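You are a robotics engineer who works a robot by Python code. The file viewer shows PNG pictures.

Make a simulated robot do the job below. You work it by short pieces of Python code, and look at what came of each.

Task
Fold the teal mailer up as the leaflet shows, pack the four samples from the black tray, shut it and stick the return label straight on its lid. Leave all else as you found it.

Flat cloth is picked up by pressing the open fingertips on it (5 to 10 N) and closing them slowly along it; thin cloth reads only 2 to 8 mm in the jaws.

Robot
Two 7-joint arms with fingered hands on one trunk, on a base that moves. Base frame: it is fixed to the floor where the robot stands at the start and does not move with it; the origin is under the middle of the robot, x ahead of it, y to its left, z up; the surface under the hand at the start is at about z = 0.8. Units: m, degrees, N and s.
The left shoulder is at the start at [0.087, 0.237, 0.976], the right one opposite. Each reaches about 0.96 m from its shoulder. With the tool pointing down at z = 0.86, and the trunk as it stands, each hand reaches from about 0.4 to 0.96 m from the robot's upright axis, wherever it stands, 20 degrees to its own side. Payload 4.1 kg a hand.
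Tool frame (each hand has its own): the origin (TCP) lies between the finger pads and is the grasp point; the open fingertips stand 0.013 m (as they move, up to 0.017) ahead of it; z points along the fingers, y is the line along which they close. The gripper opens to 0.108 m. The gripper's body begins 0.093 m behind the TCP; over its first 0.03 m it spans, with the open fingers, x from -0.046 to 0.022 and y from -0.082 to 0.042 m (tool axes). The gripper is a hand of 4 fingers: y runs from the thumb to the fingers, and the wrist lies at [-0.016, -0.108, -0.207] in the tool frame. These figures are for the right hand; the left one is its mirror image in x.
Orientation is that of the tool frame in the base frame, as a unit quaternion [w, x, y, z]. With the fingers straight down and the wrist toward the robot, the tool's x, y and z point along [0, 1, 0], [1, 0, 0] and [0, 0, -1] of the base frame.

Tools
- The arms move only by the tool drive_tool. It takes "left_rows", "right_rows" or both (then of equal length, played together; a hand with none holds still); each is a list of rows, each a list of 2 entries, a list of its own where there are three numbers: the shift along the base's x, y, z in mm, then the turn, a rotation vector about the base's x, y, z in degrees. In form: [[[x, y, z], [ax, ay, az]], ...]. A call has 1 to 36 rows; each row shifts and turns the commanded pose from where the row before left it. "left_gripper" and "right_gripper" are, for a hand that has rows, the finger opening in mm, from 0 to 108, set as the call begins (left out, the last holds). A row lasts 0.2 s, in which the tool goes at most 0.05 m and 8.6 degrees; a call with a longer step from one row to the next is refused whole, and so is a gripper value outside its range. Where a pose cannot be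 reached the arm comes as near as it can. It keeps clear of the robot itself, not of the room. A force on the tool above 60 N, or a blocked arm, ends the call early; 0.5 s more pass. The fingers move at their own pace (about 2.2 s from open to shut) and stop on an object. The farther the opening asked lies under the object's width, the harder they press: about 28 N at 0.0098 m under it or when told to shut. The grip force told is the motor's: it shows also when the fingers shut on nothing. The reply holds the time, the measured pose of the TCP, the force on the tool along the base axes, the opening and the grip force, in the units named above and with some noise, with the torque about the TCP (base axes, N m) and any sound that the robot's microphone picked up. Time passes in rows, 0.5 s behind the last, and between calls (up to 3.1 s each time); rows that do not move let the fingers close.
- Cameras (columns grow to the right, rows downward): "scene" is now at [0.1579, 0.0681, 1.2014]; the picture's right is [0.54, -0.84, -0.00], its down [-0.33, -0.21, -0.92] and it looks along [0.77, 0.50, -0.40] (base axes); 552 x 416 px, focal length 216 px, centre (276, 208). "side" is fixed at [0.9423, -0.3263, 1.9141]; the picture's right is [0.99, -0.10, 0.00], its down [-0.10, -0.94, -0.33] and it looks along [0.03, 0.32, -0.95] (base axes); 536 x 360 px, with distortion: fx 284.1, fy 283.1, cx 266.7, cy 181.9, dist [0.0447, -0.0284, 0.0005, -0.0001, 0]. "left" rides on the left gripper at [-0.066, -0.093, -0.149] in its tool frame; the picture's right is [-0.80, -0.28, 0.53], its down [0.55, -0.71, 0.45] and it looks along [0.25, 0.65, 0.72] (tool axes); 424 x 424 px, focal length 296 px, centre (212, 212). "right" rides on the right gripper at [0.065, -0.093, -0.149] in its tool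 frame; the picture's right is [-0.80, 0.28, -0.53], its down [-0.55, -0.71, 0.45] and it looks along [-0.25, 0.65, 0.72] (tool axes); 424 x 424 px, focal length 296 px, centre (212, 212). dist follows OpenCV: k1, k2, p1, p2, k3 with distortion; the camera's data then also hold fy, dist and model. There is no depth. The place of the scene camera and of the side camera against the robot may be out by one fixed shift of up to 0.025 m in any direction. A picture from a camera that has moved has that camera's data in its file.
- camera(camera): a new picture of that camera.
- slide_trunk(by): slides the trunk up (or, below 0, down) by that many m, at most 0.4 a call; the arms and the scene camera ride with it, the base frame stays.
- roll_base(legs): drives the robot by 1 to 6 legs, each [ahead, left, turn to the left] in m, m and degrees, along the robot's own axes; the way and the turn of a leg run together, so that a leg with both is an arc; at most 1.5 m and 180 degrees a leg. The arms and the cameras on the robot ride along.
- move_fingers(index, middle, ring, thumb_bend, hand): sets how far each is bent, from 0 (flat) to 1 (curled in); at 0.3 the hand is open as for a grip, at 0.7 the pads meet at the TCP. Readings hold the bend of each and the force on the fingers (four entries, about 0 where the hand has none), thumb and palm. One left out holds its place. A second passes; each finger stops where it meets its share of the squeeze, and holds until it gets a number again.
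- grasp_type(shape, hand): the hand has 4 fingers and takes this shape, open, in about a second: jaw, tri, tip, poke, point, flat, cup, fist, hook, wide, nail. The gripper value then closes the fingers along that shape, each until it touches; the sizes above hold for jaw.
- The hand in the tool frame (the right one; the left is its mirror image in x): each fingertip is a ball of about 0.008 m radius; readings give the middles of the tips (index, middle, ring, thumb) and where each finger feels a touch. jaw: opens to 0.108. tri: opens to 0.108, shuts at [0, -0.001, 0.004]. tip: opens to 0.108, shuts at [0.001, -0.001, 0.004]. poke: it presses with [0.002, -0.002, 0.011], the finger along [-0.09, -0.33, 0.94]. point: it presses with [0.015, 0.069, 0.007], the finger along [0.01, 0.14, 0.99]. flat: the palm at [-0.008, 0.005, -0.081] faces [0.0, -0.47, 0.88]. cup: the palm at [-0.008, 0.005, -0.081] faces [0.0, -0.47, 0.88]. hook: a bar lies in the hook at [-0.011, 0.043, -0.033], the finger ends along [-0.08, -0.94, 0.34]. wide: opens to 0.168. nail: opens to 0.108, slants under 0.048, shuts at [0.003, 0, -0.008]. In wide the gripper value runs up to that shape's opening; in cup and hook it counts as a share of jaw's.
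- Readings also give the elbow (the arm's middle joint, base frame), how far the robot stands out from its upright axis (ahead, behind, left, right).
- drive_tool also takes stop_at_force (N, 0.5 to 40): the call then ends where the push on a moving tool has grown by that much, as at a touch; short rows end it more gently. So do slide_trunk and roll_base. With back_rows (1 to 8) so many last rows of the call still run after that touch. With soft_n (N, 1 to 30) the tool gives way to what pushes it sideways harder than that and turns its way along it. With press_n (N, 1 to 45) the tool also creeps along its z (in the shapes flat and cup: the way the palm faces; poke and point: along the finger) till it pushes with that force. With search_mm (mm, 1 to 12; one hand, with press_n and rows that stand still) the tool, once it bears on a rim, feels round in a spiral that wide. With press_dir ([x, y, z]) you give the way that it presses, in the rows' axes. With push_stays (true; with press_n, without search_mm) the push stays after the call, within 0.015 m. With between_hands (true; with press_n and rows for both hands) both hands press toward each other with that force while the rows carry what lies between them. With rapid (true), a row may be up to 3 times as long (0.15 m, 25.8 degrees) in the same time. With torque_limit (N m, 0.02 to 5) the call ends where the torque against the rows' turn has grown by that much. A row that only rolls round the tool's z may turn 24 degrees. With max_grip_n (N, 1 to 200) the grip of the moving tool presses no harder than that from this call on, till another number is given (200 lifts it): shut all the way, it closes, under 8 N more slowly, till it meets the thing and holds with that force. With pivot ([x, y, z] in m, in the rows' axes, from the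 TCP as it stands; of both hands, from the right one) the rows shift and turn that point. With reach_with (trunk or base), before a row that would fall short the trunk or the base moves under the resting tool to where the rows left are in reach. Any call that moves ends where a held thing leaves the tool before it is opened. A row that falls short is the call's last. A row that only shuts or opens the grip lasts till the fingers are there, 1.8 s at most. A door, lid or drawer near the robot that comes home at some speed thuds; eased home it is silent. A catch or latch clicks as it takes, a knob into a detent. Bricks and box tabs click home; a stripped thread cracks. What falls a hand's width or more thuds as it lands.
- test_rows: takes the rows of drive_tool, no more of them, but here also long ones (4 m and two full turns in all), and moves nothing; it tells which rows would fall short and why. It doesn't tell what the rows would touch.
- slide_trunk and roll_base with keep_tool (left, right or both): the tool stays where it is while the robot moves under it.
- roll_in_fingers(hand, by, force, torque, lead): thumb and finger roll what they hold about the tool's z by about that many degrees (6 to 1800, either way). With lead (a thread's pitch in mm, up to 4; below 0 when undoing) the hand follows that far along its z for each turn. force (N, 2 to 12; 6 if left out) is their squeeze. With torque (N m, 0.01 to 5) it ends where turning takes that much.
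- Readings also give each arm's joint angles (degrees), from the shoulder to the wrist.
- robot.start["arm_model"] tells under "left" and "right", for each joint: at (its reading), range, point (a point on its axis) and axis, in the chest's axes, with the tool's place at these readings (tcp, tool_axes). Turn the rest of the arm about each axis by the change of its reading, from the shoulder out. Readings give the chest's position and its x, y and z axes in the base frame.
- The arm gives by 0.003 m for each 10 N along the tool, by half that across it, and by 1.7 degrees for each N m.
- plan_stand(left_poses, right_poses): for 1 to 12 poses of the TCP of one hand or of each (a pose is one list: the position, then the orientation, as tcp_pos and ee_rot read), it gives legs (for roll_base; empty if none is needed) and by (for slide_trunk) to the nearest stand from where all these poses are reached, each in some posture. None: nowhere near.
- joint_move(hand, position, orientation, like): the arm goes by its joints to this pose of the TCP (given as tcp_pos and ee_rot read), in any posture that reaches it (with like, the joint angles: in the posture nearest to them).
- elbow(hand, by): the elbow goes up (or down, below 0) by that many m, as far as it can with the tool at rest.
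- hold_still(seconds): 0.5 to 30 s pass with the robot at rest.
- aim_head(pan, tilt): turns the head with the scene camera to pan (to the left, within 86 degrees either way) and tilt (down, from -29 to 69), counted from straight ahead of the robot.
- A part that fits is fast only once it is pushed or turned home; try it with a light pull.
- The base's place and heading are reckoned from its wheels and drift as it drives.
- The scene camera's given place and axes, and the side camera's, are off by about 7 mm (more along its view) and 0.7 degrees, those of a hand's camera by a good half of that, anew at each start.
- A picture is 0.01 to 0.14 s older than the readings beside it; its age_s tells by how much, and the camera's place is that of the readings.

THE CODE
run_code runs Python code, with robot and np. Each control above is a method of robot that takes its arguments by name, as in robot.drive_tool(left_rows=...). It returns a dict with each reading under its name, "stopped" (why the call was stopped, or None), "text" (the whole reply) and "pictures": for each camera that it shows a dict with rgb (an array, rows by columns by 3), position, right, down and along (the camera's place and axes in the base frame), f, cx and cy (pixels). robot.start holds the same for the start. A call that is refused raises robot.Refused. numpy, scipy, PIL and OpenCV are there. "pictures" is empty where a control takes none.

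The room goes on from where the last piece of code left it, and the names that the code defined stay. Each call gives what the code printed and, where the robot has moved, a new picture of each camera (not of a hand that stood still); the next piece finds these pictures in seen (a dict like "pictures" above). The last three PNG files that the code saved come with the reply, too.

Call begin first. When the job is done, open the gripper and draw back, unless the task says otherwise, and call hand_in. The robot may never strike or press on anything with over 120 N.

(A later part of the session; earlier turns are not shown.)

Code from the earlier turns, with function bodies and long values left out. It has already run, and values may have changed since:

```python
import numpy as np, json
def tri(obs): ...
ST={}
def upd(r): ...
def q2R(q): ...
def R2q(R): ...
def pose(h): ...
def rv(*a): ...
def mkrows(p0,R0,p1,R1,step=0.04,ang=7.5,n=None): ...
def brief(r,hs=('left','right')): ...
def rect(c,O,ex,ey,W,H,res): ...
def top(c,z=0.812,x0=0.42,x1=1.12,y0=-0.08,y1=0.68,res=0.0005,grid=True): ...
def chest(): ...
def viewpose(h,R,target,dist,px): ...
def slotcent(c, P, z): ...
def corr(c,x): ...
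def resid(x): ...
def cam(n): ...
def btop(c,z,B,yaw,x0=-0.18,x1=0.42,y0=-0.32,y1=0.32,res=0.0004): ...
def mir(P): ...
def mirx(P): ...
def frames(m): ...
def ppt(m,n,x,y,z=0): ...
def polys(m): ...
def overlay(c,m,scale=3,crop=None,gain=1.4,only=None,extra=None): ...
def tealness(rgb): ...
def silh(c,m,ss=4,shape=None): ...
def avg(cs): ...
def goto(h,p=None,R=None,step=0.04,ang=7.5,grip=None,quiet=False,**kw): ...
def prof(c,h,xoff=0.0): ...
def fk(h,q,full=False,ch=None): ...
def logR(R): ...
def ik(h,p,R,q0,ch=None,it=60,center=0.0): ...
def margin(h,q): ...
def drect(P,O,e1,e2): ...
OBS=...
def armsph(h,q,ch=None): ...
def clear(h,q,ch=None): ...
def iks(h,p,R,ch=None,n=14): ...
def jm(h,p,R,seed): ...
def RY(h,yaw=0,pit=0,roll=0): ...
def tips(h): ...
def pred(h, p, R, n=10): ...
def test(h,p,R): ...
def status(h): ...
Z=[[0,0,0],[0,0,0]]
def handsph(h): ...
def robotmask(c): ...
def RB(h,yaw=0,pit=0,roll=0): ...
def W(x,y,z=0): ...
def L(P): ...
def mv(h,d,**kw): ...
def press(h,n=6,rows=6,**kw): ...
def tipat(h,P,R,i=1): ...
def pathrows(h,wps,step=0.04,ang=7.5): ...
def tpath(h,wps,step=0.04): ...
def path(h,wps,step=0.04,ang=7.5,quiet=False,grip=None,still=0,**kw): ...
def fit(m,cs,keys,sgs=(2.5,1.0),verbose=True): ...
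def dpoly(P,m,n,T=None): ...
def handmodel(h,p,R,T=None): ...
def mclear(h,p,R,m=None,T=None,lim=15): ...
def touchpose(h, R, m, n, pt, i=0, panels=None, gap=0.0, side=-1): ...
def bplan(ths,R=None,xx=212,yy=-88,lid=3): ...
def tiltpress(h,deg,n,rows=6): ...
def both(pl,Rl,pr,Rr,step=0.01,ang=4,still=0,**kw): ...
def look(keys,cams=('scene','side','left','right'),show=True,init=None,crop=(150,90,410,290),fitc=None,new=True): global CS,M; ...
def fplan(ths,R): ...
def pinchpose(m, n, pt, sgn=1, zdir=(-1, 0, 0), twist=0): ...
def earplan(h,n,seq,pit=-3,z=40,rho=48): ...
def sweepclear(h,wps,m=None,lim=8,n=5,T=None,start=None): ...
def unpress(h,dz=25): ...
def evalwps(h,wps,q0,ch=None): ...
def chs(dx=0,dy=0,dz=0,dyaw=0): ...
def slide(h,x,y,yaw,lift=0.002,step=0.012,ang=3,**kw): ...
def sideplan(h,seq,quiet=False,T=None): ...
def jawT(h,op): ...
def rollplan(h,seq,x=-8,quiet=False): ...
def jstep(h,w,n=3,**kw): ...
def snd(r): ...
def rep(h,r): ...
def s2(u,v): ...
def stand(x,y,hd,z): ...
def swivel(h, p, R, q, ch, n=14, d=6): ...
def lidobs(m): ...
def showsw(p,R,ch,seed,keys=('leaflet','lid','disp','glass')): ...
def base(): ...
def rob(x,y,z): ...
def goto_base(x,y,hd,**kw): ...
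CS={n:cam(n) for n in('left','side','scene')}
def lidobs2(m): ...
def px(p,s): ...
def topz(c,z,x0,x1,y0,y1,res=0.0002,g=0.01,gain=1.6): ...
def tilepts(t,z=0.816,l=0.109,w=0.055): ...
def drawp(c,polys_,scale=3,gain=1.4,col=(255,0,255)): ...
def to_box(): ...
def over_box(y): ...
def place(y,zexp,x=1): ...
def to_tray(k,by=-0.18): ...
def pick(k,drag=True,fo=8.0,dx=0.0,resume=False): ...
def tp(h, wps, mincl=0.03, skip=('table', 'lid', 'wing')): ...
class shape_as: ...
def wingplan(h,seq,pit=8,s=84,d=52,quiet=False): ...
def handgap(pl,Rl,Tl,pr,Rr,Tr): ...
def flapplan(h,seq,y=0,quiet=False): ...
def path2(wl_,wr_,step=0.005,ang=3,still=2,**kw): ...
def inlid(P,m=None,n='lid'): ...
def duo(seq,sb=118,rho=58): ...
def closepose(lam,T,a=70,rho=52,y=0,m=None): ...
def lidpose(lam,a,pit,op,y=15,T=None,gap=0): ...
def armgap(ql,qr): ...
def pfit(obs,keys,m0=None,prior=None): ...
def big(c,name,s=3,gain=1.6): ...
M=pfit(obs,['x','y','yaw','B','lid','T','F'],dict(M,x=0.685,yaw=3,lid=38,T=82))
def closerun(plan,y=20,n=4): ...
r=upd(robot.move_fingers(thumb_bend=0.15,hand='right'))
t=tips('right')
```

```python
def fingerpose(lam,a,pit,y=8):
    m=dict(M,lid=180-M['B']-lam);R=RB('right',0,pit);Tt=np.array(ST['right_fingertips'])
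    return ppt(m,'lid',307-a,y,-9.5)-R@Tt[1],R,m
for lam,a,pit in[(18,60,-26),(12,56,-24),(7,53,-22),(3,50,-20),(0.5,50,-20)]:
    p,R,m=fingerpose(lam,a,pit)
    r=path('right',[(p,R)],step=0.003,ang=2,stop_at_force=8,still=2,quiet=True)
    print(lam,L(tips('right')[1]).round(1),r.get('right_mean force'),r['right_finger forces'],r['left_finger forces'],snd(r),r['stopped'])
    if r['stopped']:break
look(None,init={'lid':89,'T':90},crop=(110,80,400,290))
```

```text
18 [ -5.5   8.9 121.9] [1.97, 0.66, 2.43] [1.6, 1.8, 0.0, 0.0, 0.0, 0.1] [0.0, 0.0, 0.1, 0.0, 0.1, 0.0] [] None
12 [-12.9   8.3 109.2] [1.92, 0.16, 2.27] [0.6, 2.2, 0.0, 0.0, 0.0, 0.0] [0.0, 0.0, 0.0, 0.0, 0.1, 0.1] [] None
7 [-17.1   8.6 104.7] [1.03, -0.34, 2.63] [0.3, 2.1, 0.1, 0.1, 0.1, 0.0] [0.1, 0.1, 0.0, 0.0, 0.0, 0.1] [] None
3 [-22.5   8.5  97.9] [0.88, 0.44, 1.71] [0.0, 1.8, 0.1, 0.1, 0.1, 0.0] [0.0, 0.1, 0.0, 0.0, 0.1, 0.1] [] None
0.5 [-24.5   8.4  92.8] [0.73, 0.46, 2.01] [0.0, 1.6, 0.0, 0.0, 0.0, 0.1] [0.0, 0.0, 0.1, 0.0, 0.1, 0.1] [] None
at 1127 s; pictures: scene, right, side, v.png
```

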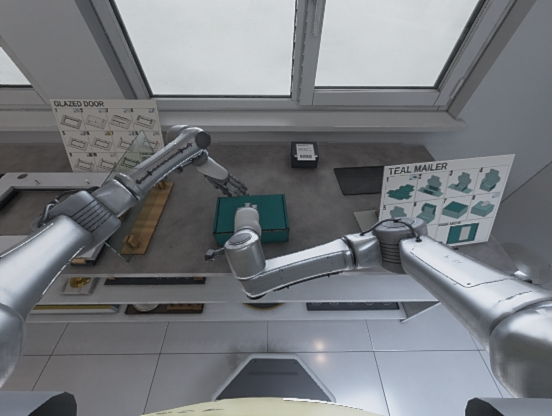

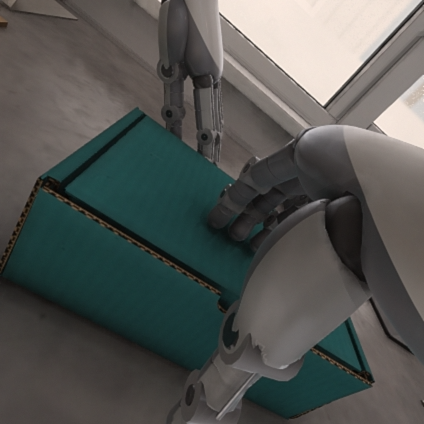

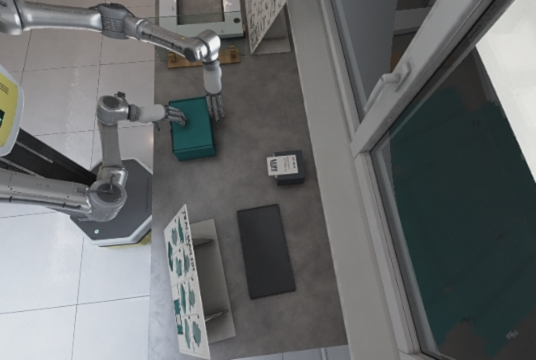

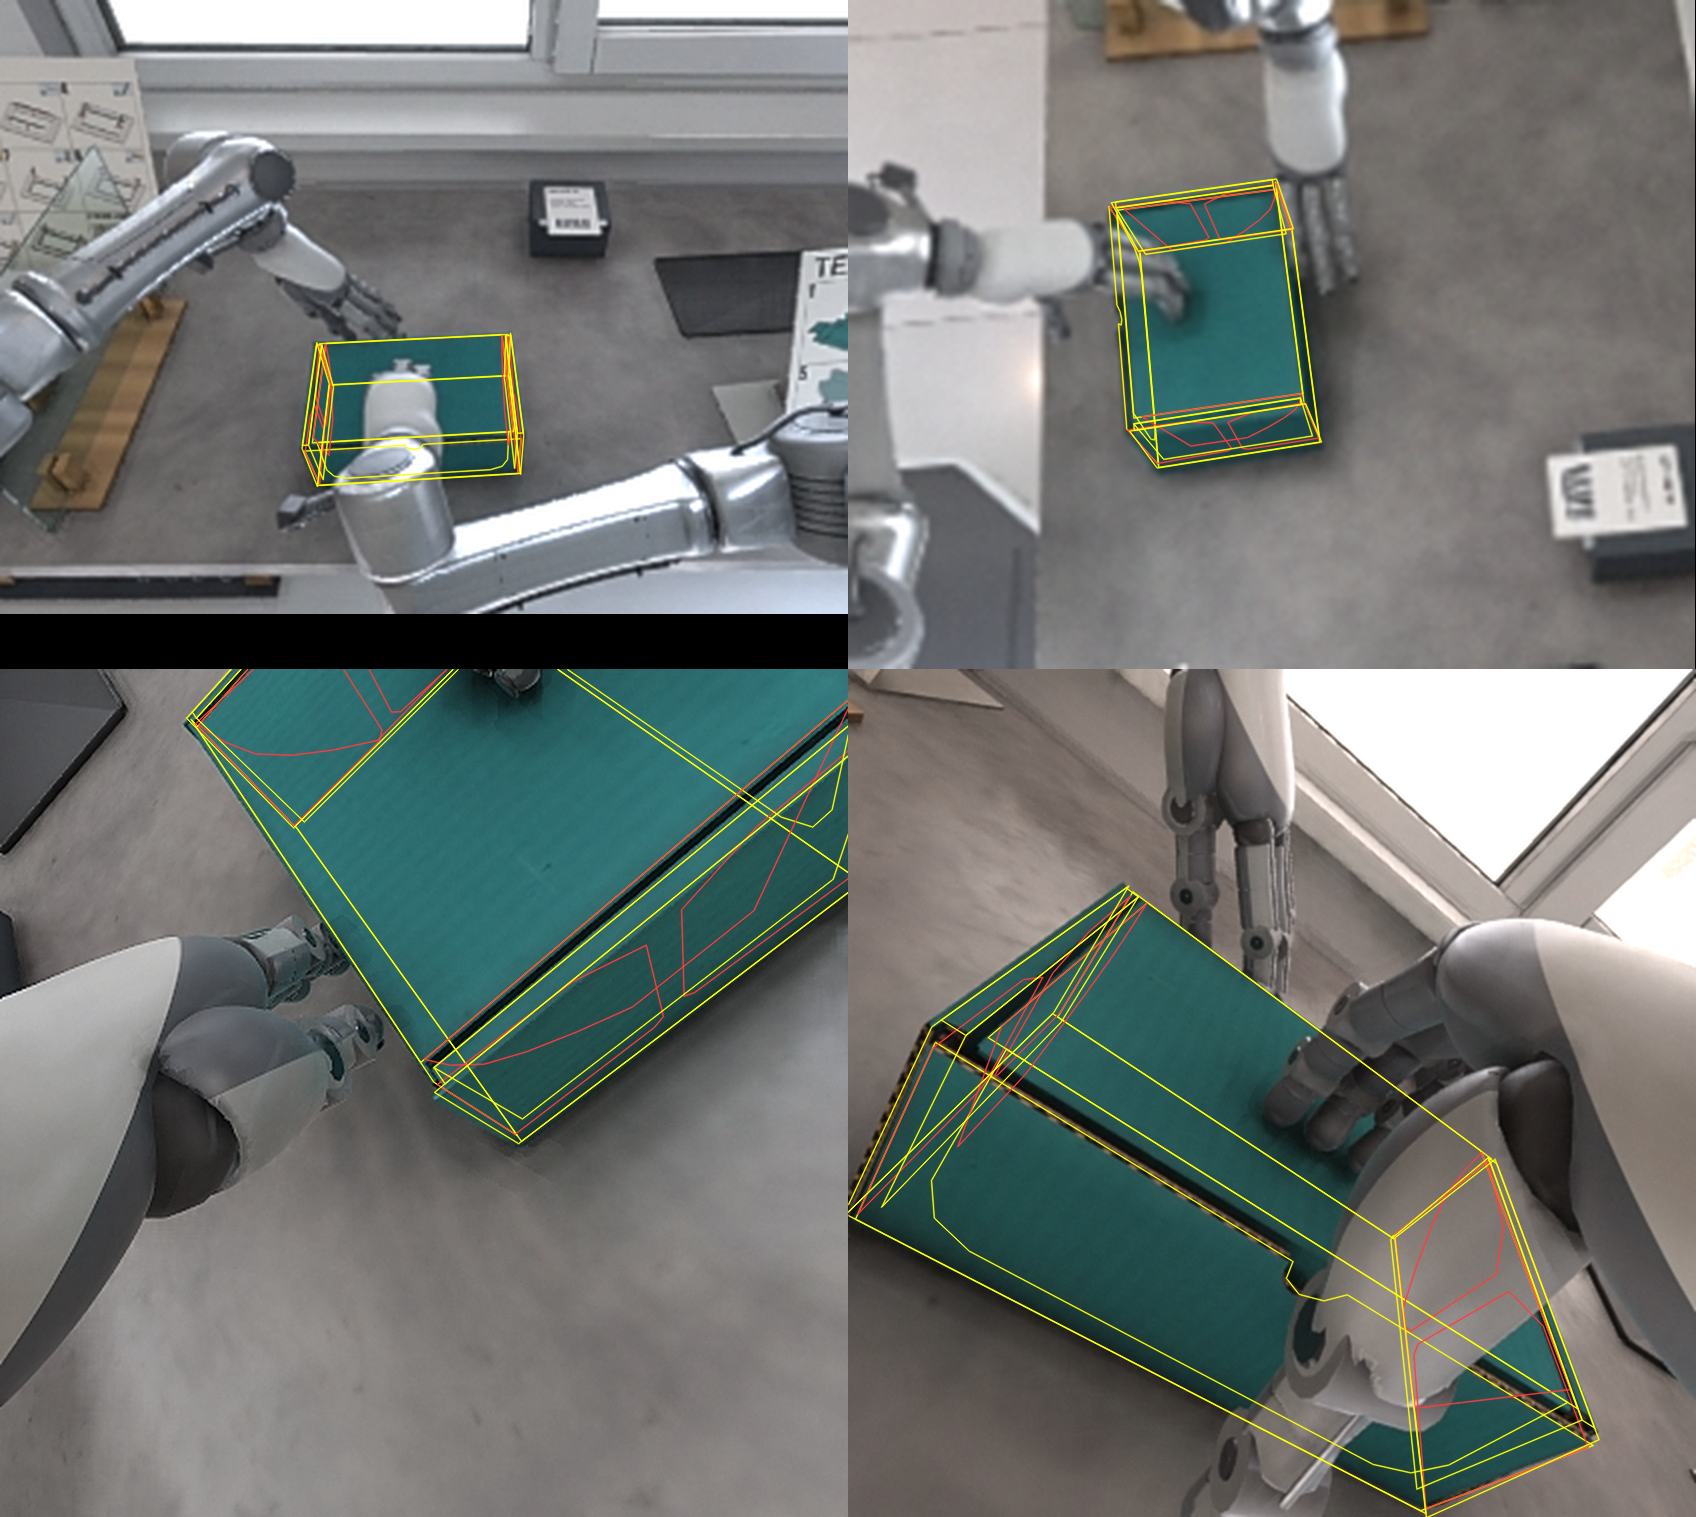

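```python
for k in range(7):
    r=upd(robot.drive_tool(right_rows=[[[0,0,-1.5],[0,0,0]],Z,Z,Z]))
    print(k,L(tips('right')[1]).round(1),r.get('right_mean force'),r['right_finger forces'],snd(r),r['stopped'])
    if r['right_mean force'][2]>6:break
look(None,init={'lid':91},crop=(110,80,400,290))
```

```text
0 [-25.    8.7  90.6] [0.77, 0.14, 1.87] [0.0, 1.5, 0.0, 0.1, 0.1, 0.0] [] None
1 [-23.7   9.2  88.7] [0.25, 0.52, 2.58] [0.1, 2.8, 0.1, 0.0, 0.0, 0.0] [] None
2 [-23.9   9.2  88.4] [0.32, 0.38, 3.85] [0.1, 4.2, 0.1, 0.1, 0.0, 0.0] [] None
3 [-24.1   8.2  89.7] [-0.42, -0.24, 6.19] [0.0, 6.2, 0.0, 0.1, 0.0, 0.1] [] None
at 1131 s; pictures: scene, right, side, v.png
```

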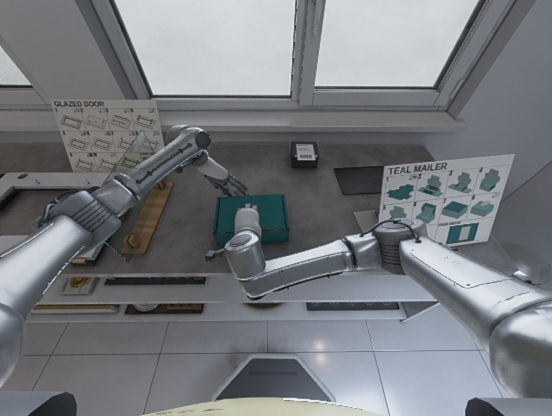

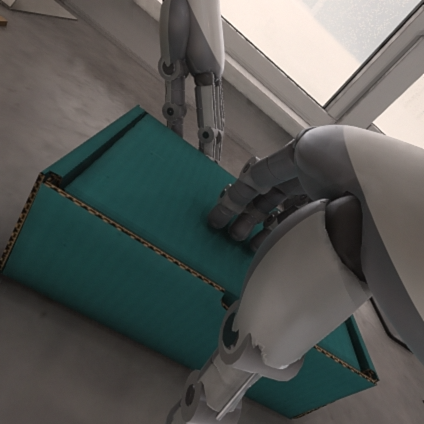

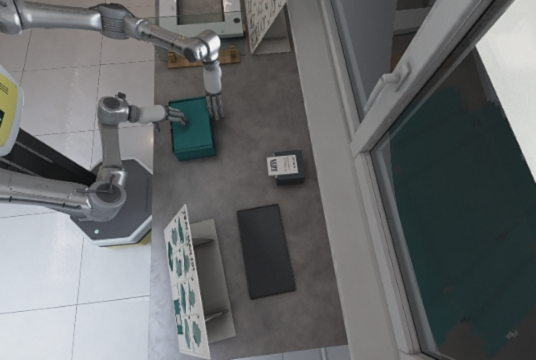

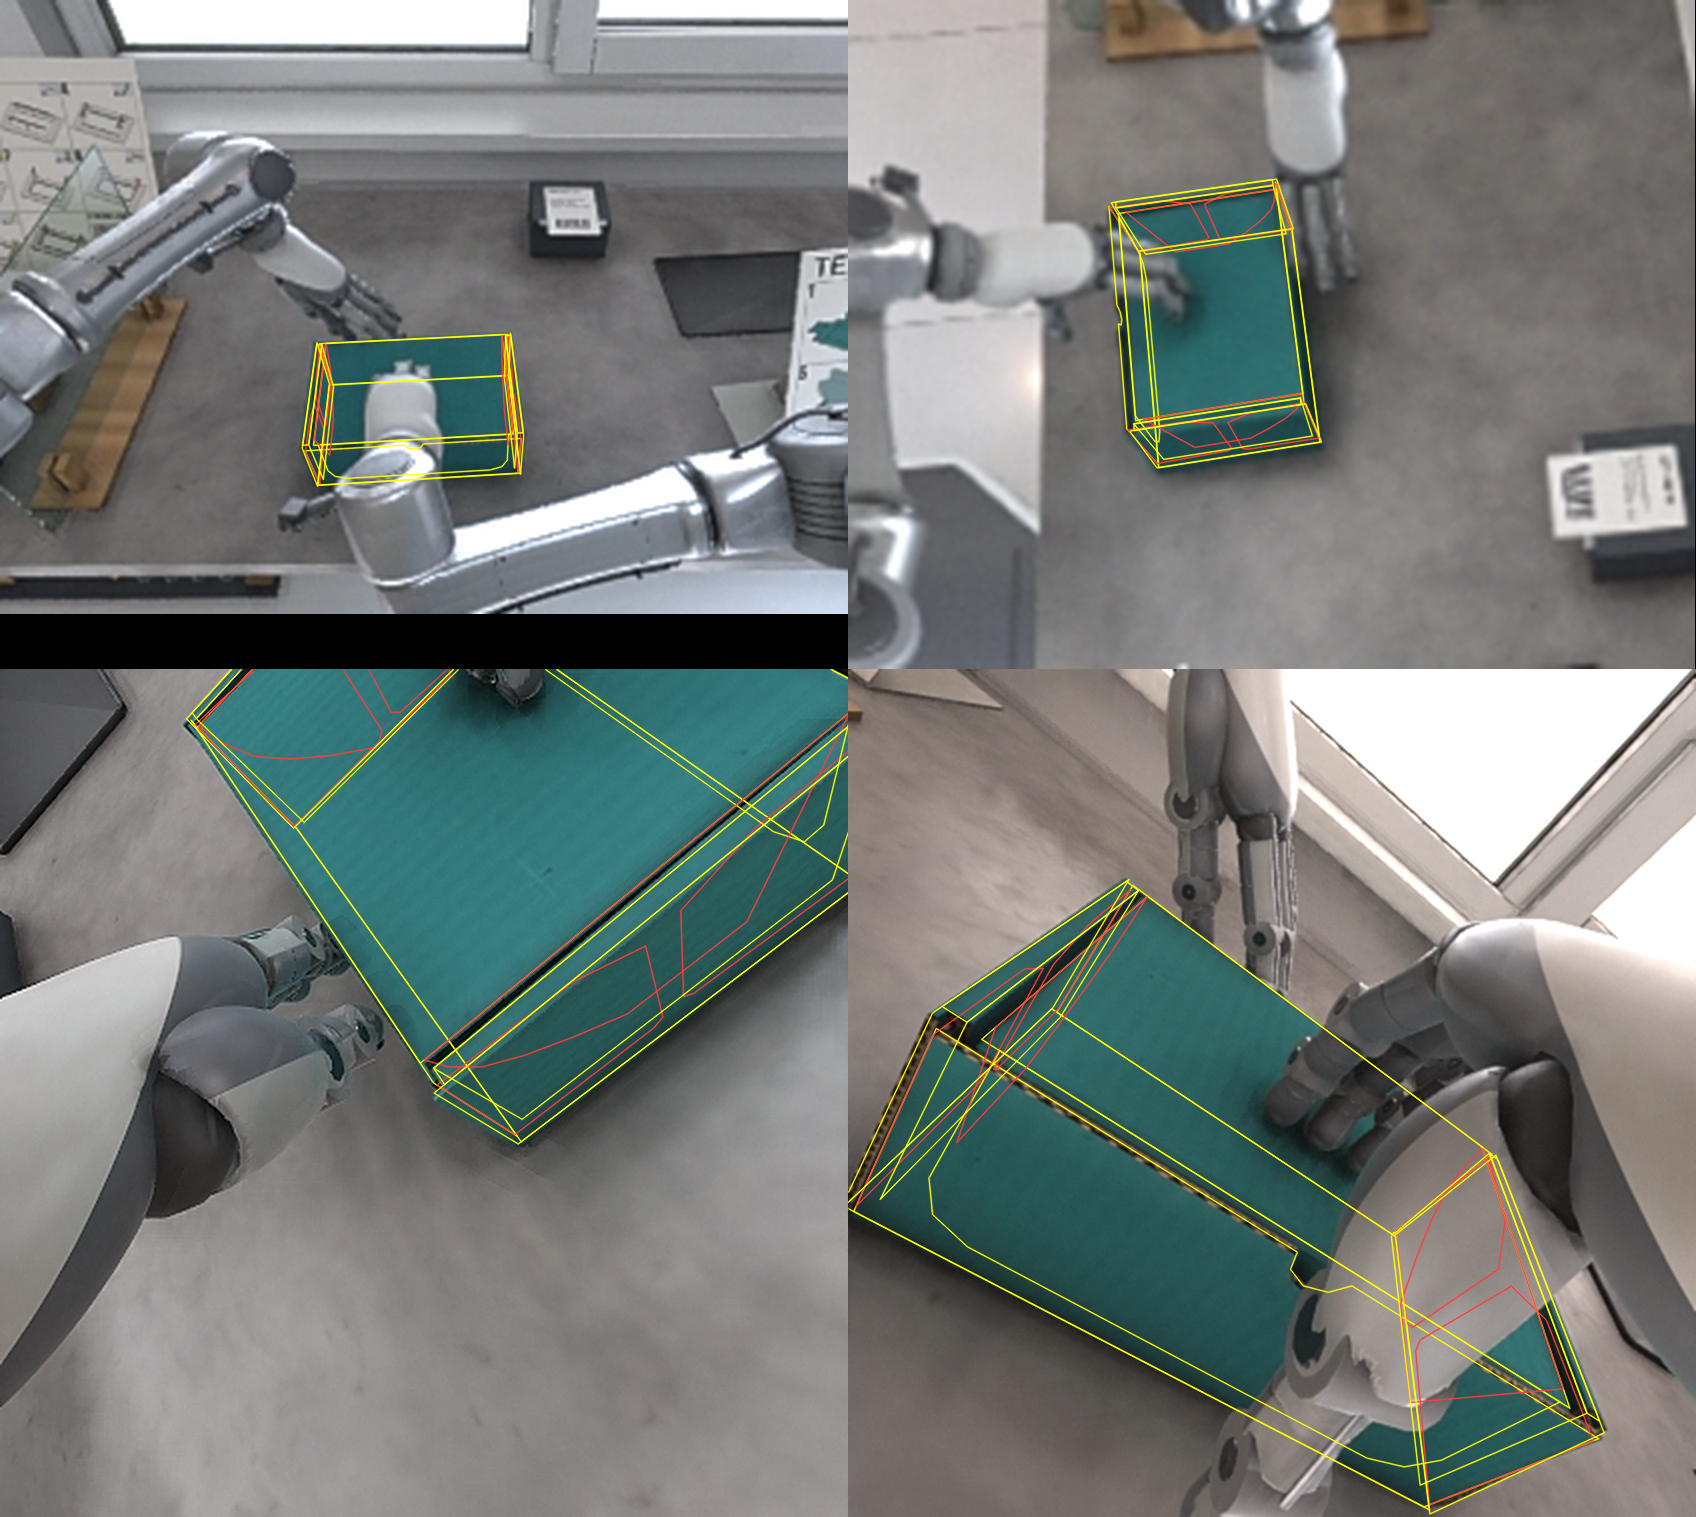

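```python
r=upd(robot.drive_tool(right_rows=[[[0,0,2],[0,0,0]]]*5+[[[0,0,6],[0,0,0]]]*4+[Z]*2));rep('right',r)
c0=cam('left')
r=upd(robot.hold_still(seconds=8))
look(None,init={'lid':90.5},crop=(110,80,400,290))
d=np.abs(CS['left']['rgb'].astype(int)-c0['rgb'].astype(int)).mean(2);print((d>25).sum())
```

```text
op 0.1008 f [-25.  16. 120.] th [-134.    9.   89.] F [-0.09, -0.07, 0.2] ff [0.0, 0.0, 0.1, 0.1, 0.1, 0.0] gf 0.1 []
5
at 1141 s; pictures: scene, right, side, v.png
```

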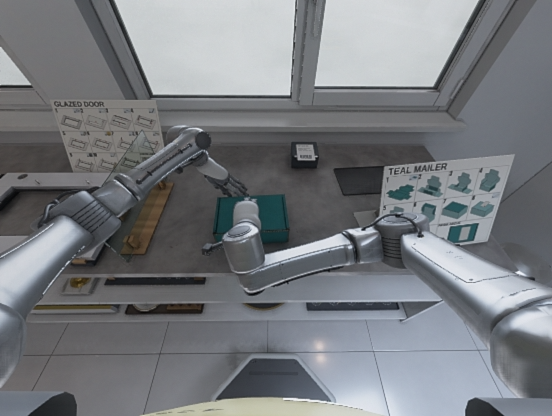

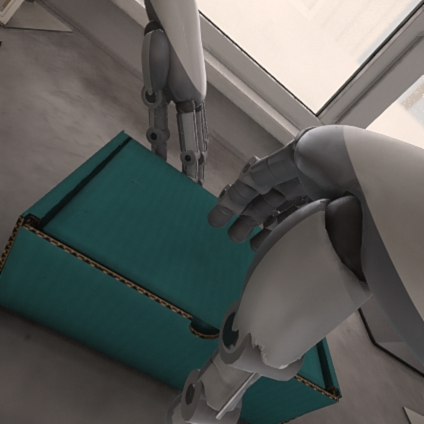

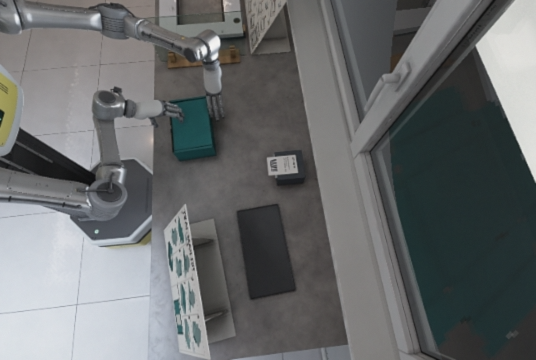

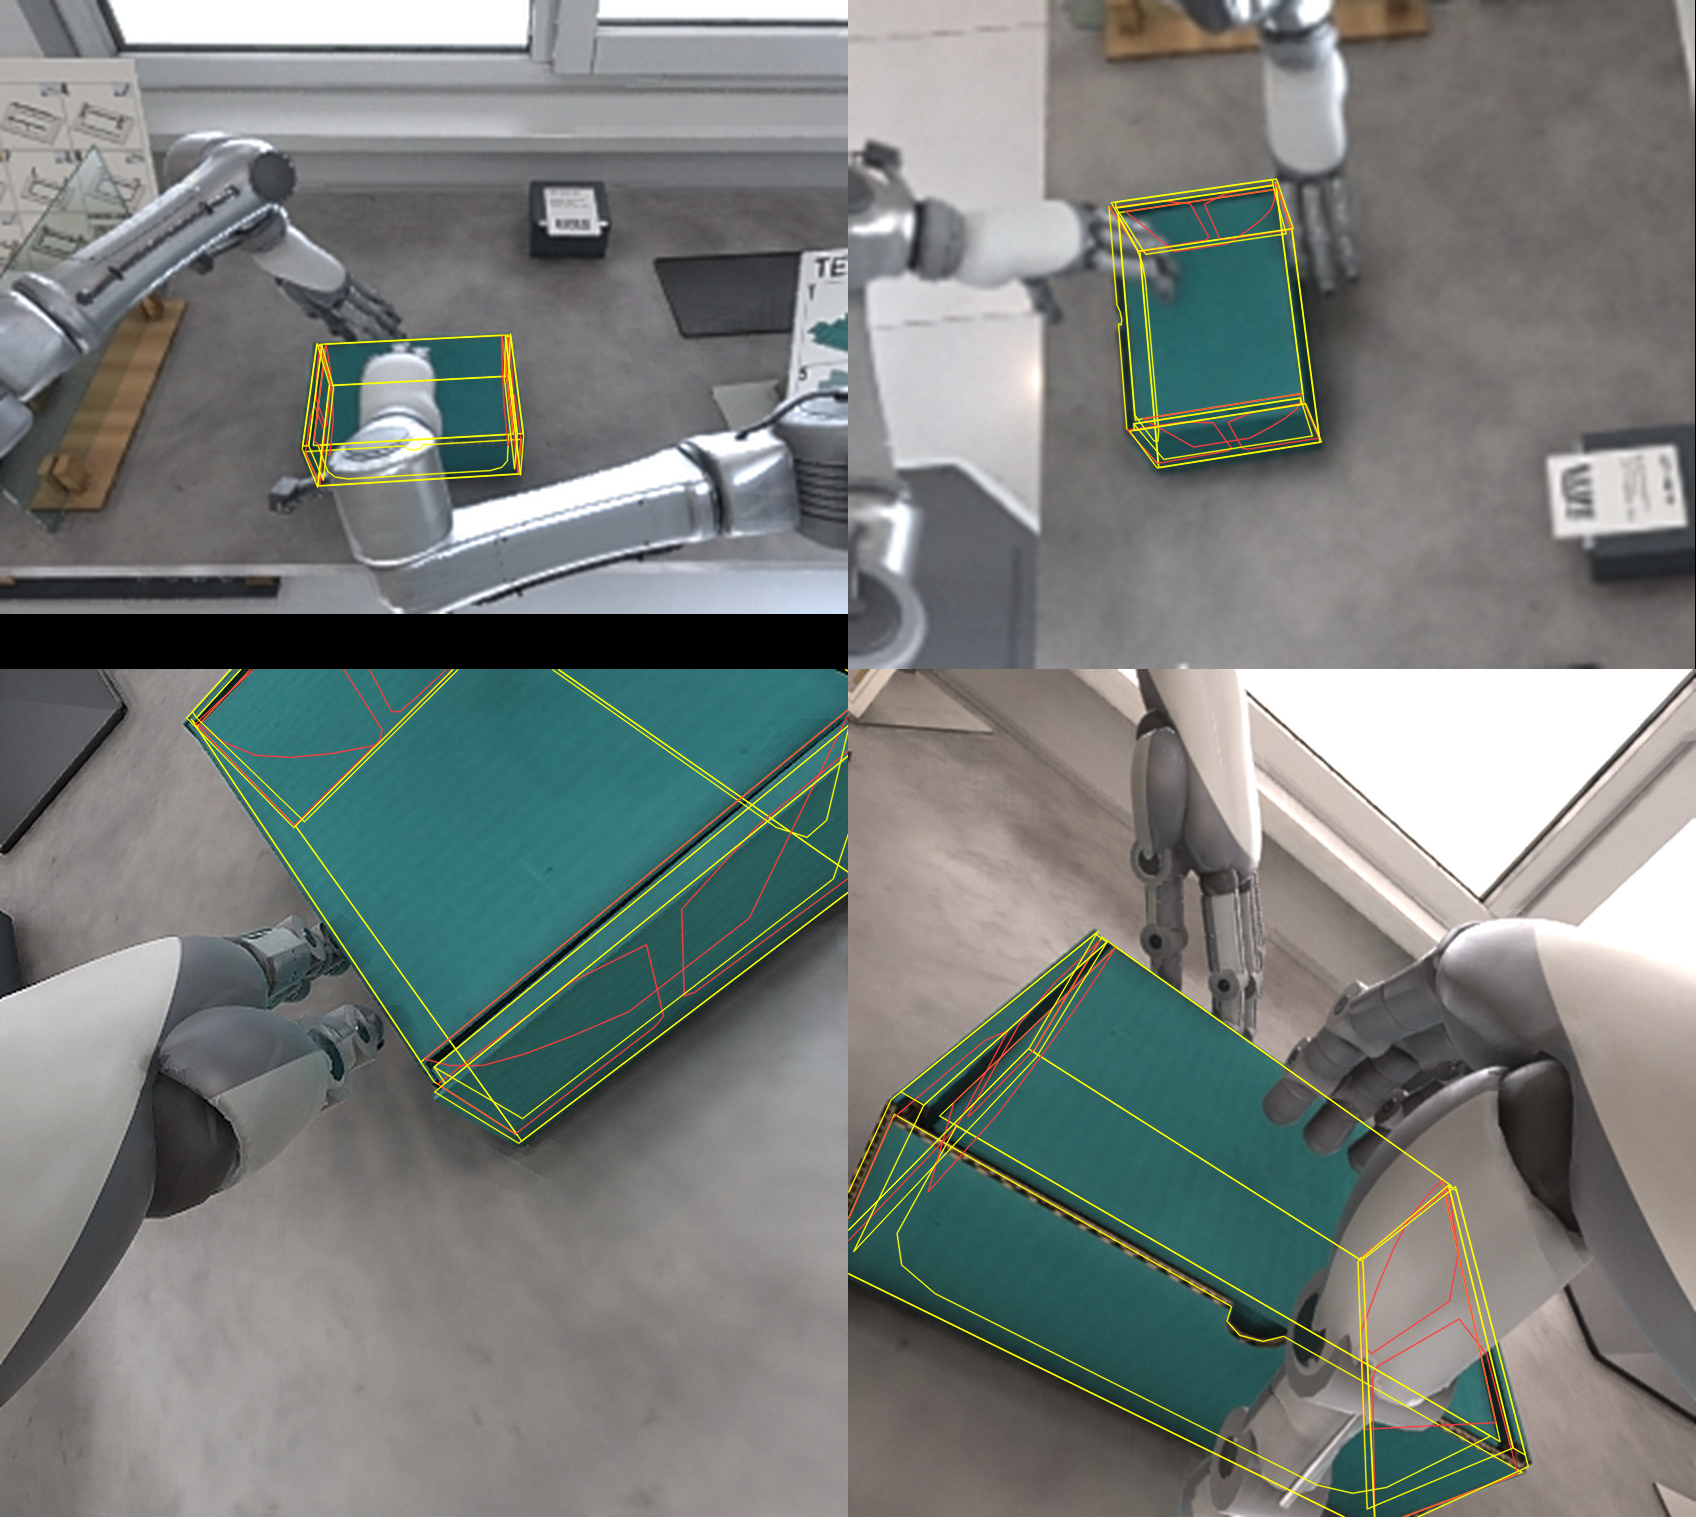

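```python
M.update(lid=91,T=90);OBS.update(lidobs2(M))
OBS.pop('wing',None);OBS['lid']=(W(-80,-123,85),W(-80,123,85)-W(-80,-123,85),W(80,-123,85)-W(-80,-123,85))
pr,Rr=pose('right')
wq=[(pr+[0,0,0.06],Rr),(np.array([0.70,0.14,1.03]),RY('right',10,-10))]
assert tp('right',wq);sweepclear('right',wq,lim=20)
path('right',wq,step=0.03,quiet=True)
pl,Rl=pose('left')
wl=[(pl+[0.015,0.0,0.01],Rl),(pl+[0.02,0.01,0.10],RB('left',80,12)),(np.array([0.75,0.48,1.02]),RY('left',40,5)),(np.array([0.62,0.50,1.04]),RY('left',15,0))]
assert tp('left',wl,mincl=0.05);sweepclear('left',wl,lim=20)
path('left',wl,step=0.03,quiet=True)
r=upd(robot.grasp_type(shape='jaw',hand='left'));r=upd(robot.grasp_type(shape='jaw',hand='right'))
status('left');status('right')
look(['x','y','yaw'],fitc=('scene','left','right'),crop=(110,80,400,290))
```

```text
right pred q [ 57.  47. -70. 125.  22. -80.  81.] err 0.0 margin 14 {'leaflet': 0.146, 'lid': 0.145}
    every row is in reach
sweep [{}, {}]
left pred q [ 20.  52. -18. 137.  43. -90.  39.] err 0.0 margin 7 {'glass': 0.059, 'table': 0.126, 'lid': 0.057}
    every row is in reach
sweep [{'B': ('Id', 4), 'eBL': ('Td', 17), 'lid': ('Id', 4), 'wL': ('Td', 14), 'sL': ('Td', 16), 'tL': ('Td', 16), 'iL': ('Td', 16)}, {}, {}, {}]
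left q [19.6, 51.0, -17.1, 137.4, 42.6, -91.0, 37.7] elb [0.3016, 0.7464, 1.0758] {'glass': 0.127, 'rack': 0.306, 'leaflet': 0.578, 'leaflet2': 0.462, 'window': 0.501, 'table': 0.277, 'disp': 0.54, 'lid': 0.231}
right q [57.6, 47.2, -70.7, 125.3, 21.8, -80.8, 81.5] elb [0.4681, -0.2267, 1.1809] {'glass': 0.495, 'rack': 0.552, 'leaflet': 0.186, 'leaflet2': 0.663, 'window': 0.438, 'table': 0.294, 'disp': 0.351, 'lid': 0.214}
{'x': 0.6858, 'y': 0.3025, 'yaw': 4.9} rms 0.093
at 1149 s; pictures: scene, right, left, side, v.png
```

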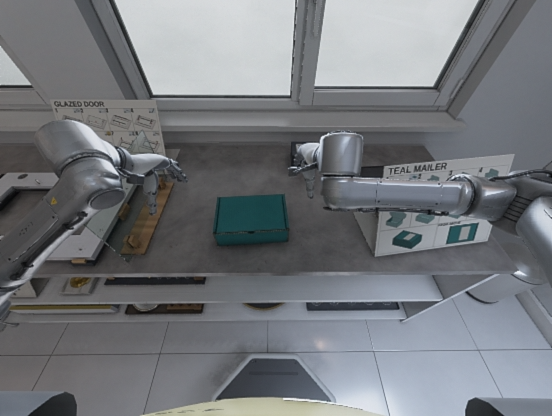

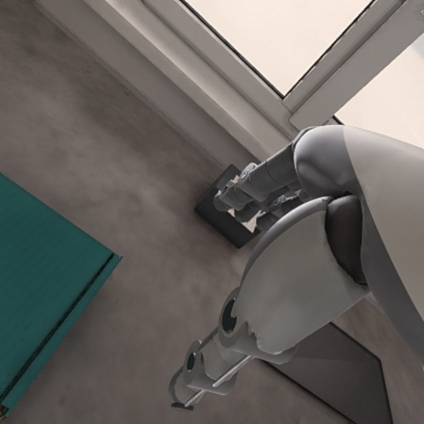

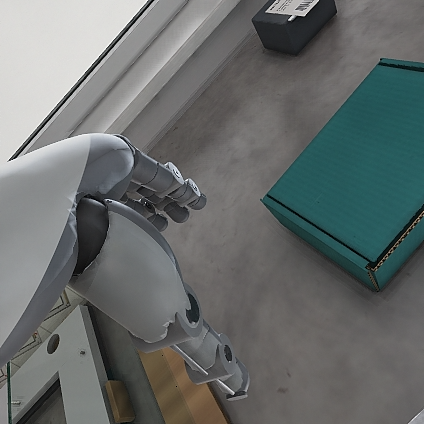

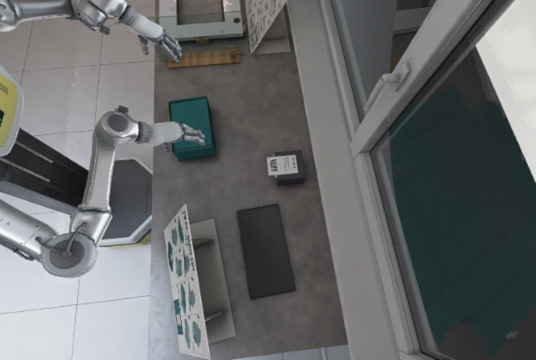

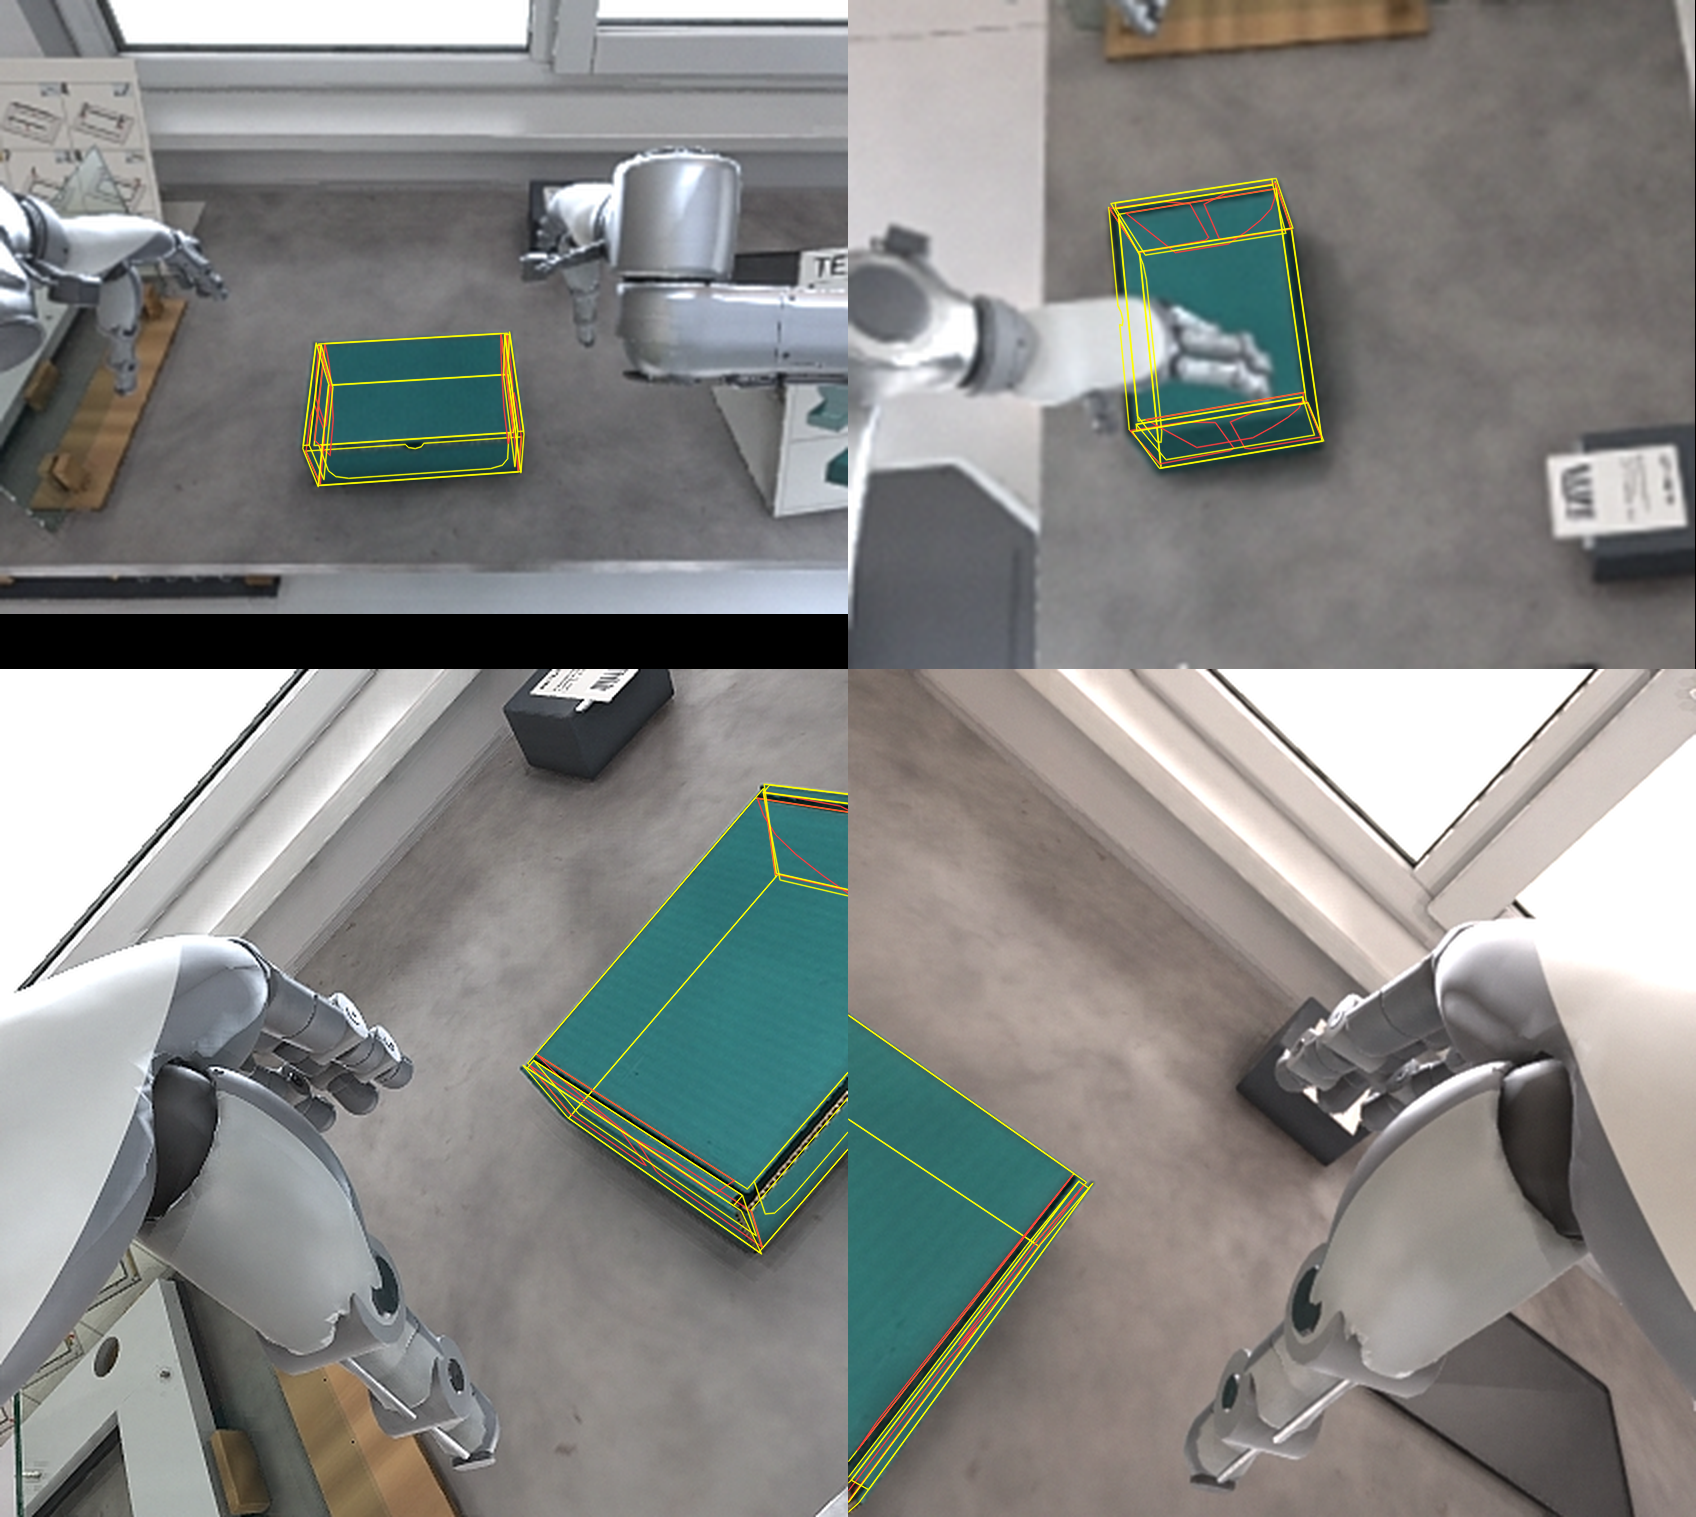

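```python
def viewpose(h,target,R,dist,uv):
    sg=1 if h=='right' else -1
    rt=np.array([-0.80,0.28*sg,-0.53*sg]);dn=np.array([-0.55*sg,-0.71,0.45]);al=np.array([-0.25*sg,0.65,0.72]);c=np.array([0.065*sg,-0.093,-0.149])
    d=al+rt*(uv[0]-212)/296+dn*(uv[1]-212)/296;d/=np.linalg.norm(d)
    return np.asarray(target)-R@(c+dist*d),R@d
tg=np.array([1.03,0.085,0.87])
print(OBS['disp'],OBS['leaflet'])
for yw,pit,dist in[(0,-25,0.26),(10,-45,0.26),(10,-55,0.28)]:
    R=RY('right',yw,pit);p,d=viewpose('right',tg,R,dist,(120,230));print(yw,pit,p.round(3),d.round(2),evalwps('right',[(p,R)],ST['right_joint angles']))
```

```text
(array([0.985, 0.02 , 0.87 ]), array([0.14, 0.  , 0.  ]), array([0.  , 0.12, 0.  ])) (array([ 0.559, -0.115,  0.8  ]), array([ 0.06, -0.42,  0.  ]), array([0.155, 0.022, 0.267]))
0 -25 [0.965 0.029 0.925] [ 0.82 -0.03 -0.58] (array([ 53.,  31., -64.,  60.,   1., -36.,  79.]), np.float64(0.0), 54, {'leaflet': 0.013, 'disp': 0.12, 'lid': 0.147})
10 -45 [0.961 0.016 0.899] [ 0.96  0.13 -0.26] (array([ 37.,   4.,   8.,  43., -69.,   9.,  70.]), np.float64(0.0), 27, {'leaflet': 0.01, 'table': 0.114, 'disp': 0.1, 'lid': 0.123})
10 -55 [0.938 0.012 0.887] [ 0.99  0.14 -0.09] (array([ 46.,  33., -66.,  43., -95., -33., 168.]), np.float64(0.0001), 4, {'leaflet': -0.026, 'table': 0.062, 'disp': 0.11, 'lid': 0.114})
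at 1149 s; pictures: none, as the robot has not moved
```

```python
OBS['boxR']=(W(-80,-123,0),W(80,-123,0)-W(-80,-123,0),np.array([0,0,0.085]))
print(chest()[0],ST['robot x, y, heading'])
def pickw(h,yw,pit):
    R=RY(h,yw,pit);p=np.array([0.995,0.085,0.87]);return [(p+[-0.06,0,0.06],RY(h,yw,pit+15)),(p+[-0.04,0,0],R),(p,R),(p+[0,0,0.08],R)]
seeds={'right':[30,25,-30,70,10,-30,30],'left':[30,25,-30,70,10,-30,30]}
for h,ys in(('right',(0.30,0.36,0.42)),('left',(-0.05,-0.12,-0.2))):
    for by in ys:
        for cz in(1.29,1.15):
            for pit in(-45,-57):
                print(h,by,cz,pit,evalwps(h,pickw(h,0,pit),seeds[h],stand(0.14,by,0,cz)))
```

```text
[0.0876 0.2223 1.2916] [0.083, 0.2214, -0.0]
right 0.3 1.29 -45 (array([ 31.,  12., -16.,  65., -41., -20.,  63.]), np.float64(0.0001), 16, {'leaflet': 0.09, 'table': 0.085, 'disp': 0.057, 'lid': 0.02, 'boxR': 0.021})
right 0.3 1.29 -57 (array([ 34., -12.,  27.,  58., -59.,  11.,  38.]), np.float64(0.0002), 7, {'leaflet': 0.103, 'table': 0.037, 'disp': 0.055, 'lid': 0.012, 'boxR': 0.011})
right 0.3 1.15 -45 (array([ 38.,  22., -23.,  84., -16., -41.,  48.]), np.float64(0.0001), 39, {'leaflet': 0.056, 'table': 0.009, 'disp': 0.057, 'lid': 0.02, 'boxR': 0.021})
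right 0.3 1.15 -57 (array([ 33.,  14., -14.,  78., -40., -23.,  58.]), np.float64(0.0001), 21, {'leaflet': 0.074, 'table': -0.014, 'disp': 0.055, 'lid': 0.012, 'boxR': 0.011})
right 0.36 1.29 -45 (array([ 30.,  16., -12.,  66., -31., -16.,  53.]), np.float64(0.0001), 25, {'leaflet': 0.095, 'table': 0.085, 'disp': 0.057, 'lid': 0.02, 'boxR': 0.021})
right 0.36 1.29 -57 (array([ 31.,  -2.,  16.,  59., -45.,   8.,  38.]), np.float64(0.0002), 17, {'leaflet': 0.107, 'table': 0.037, 'disp': 0.055, 'lid': 0.012, 'boxR': 0.011})
right 0.36 1.15 -45 (array([ 36.,  27., -20.,  85., -10., -38.,  45.]), np.float64(0.0003), 43, {'leaflet': 0.071, 'table': 0.013, 'disp': 0.057, 'lid': 0.02, 'boxR': 0.021})
right 0.36 1.15 -57 (array([ 31.,  18., -10.,  79., -30., -20.,  51.]), np.float64(0.0002), 29, {'leaflet': 0.086, 'table': -0.012, 'disp': 0.055, 'lid': 0.012, 'boxR': 0.011})
right 0.42 1.29 -45 (array([ 29.,  21., -11.,  66., -20., -13.,  46.]), np.float64(0.0003), 34, {'leaflet': 0.101, 'table': 0.085, 'disp': 0.057, 'lid': 0.02, 'boxR': 0.021})
right 0.42 1.29 -57 (array([ 30.,   7.,  10.,  59., -31.,   7.,  35.]), np.float64(0.0002), 26, {'leaflet': 0.11, 'table': 0.037, 'disp': 0.055, 'lid': 0.012, 'boxR': 0.011})
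right 0.42 1.15 -45 (array([ 34.,  32., -18.,  84.,  -3., -34.,  42.]), np.float64(0.0002), 47, {'leaflet': 0.084, 'table': 0.021, 'disp': 0.057, 'lid': 0.02, 'boxR': 0.021})
right 0.42 1.15 -57 (array([ 31.,  22.,  -8.,  79., -20., -17.,  44.]), np.float64(0.0001), 36, {'leaflet': 0.097, 'table': -0.007, 'disp': 0.055, 'lid': 0.012, 'boxR': 0.011})
left -0.05 1.29 -45 (array([ 33.,  -2.,  -6.,  62., -51., -19.,  56.]), np.float64(0.0003), 21, {'leaflet': 0.113, 'table': 0.085, 'disp': 0.057, 'lid': 0.024, 'boxR': 0.023})
left -0.05 1.29 -57 (array([  32.,    9.,  -16.,   55., -105.,  -19.,  124.]), np.float64(0.0003), 23, {'leaflet': 0.118, 'table': 0.037, 'disp': 0.055, 'lid': -0.011, 'boxR': -0.011})
left -0.05 1.15 -45 (array([ 40.,  14., -26.,  81., -24., -45.,  53.]), np.float64(0.0001), 34, {'leaflet': 0.113, 'table': 0.006, 'disp': 0.057, 'lid': -0.034, 'boxR': -0.035})
left -0.05 1.15 -57 (array([ 35.,   2., -11.,  75., -49., -24.,  56.]), np.float64(0.0003), 23, {'leaflet': 0.118, 'table': -0.014, 'disp': 0.055, 'lid': -0.01, 'boxR': -0.014})
left -0.12 1.29 -45 (array([ 31.,  11., -16.,  65., -43., -20.,  64.]), np.float64(0.0002), 13, {'leaflet': 0.113, 'table': 0.085, 'disp': 0.057, 'lid': 0.043, 'boxR': 0.043})
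left -0.12 1.29 -57 (array([ 35., -14.,  30.,  58., -61.,  12.,  37.]), np.float64(0.0002), 6, {'leaflet': 0.111, 'table': 0.037, 'disp': 0.055, 'lid': 0.026, 'boxR': 0.026})
left -0.12 1.15 -45 (array([ 38.,  21., -23.,  84., -17., -41.,  49.]), np.float64(0.0001), 38, {'leaflet': 0.113, 'table': 0.009, 'disp': 0.057, 'lid': -0.021, 'boxR': -0.021})
left -0.12 1.15 -57 (array([ 33.,  13., -14.,  78., -41., -24.,  60.]), np.float64(0.0002), 20, {'leaflet': 0.118, 'table': -0.013, 'disp': 0.055, 'lid': -0.009, 'boxR': -0.009})
left -0.2 1.29 -45 (array([ 30.,  16., -12.,  66., -29., -16.,  52.]), np.float64(0.0001), 27, {'leaflet': 0.113, 'table': 0.085, 'disp': 0.057, 'lid': 0.043, 'boxR': 0.043})
left -0.2 1.29 -57 (array([ 31.,  -0.,  15.,  59., -42.,   7.,  37.]), np.float64(0.0002), 18, {'leaflet': 0.106, 'table': 0.037, 'disp': 0.055, 'lid': 0.026, 'boxR': 0.026})
left -0.2 1.15 -45 (array([ 36.,  28., -20.,  85.,  -9., -37.,  45.]), np.float64(0.0002), 44, {'leaflet': 0.113, 'table': 0.015, 'disp': 0.057, 'lid': -0.002, 'boxR': -0.002})
left -0.2 1.15 -57 (array([ 31.,  18., -10.,  79., -29., -19.,  50.]), np.float64(0.0002), 30, {'leaflet': 0.118, 'table': -0.011, 'disp': 0.055, 'lid': 0.01, 'boxR': 0.01})
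at 1149 s; pictures: none, as the robot has not moved
```

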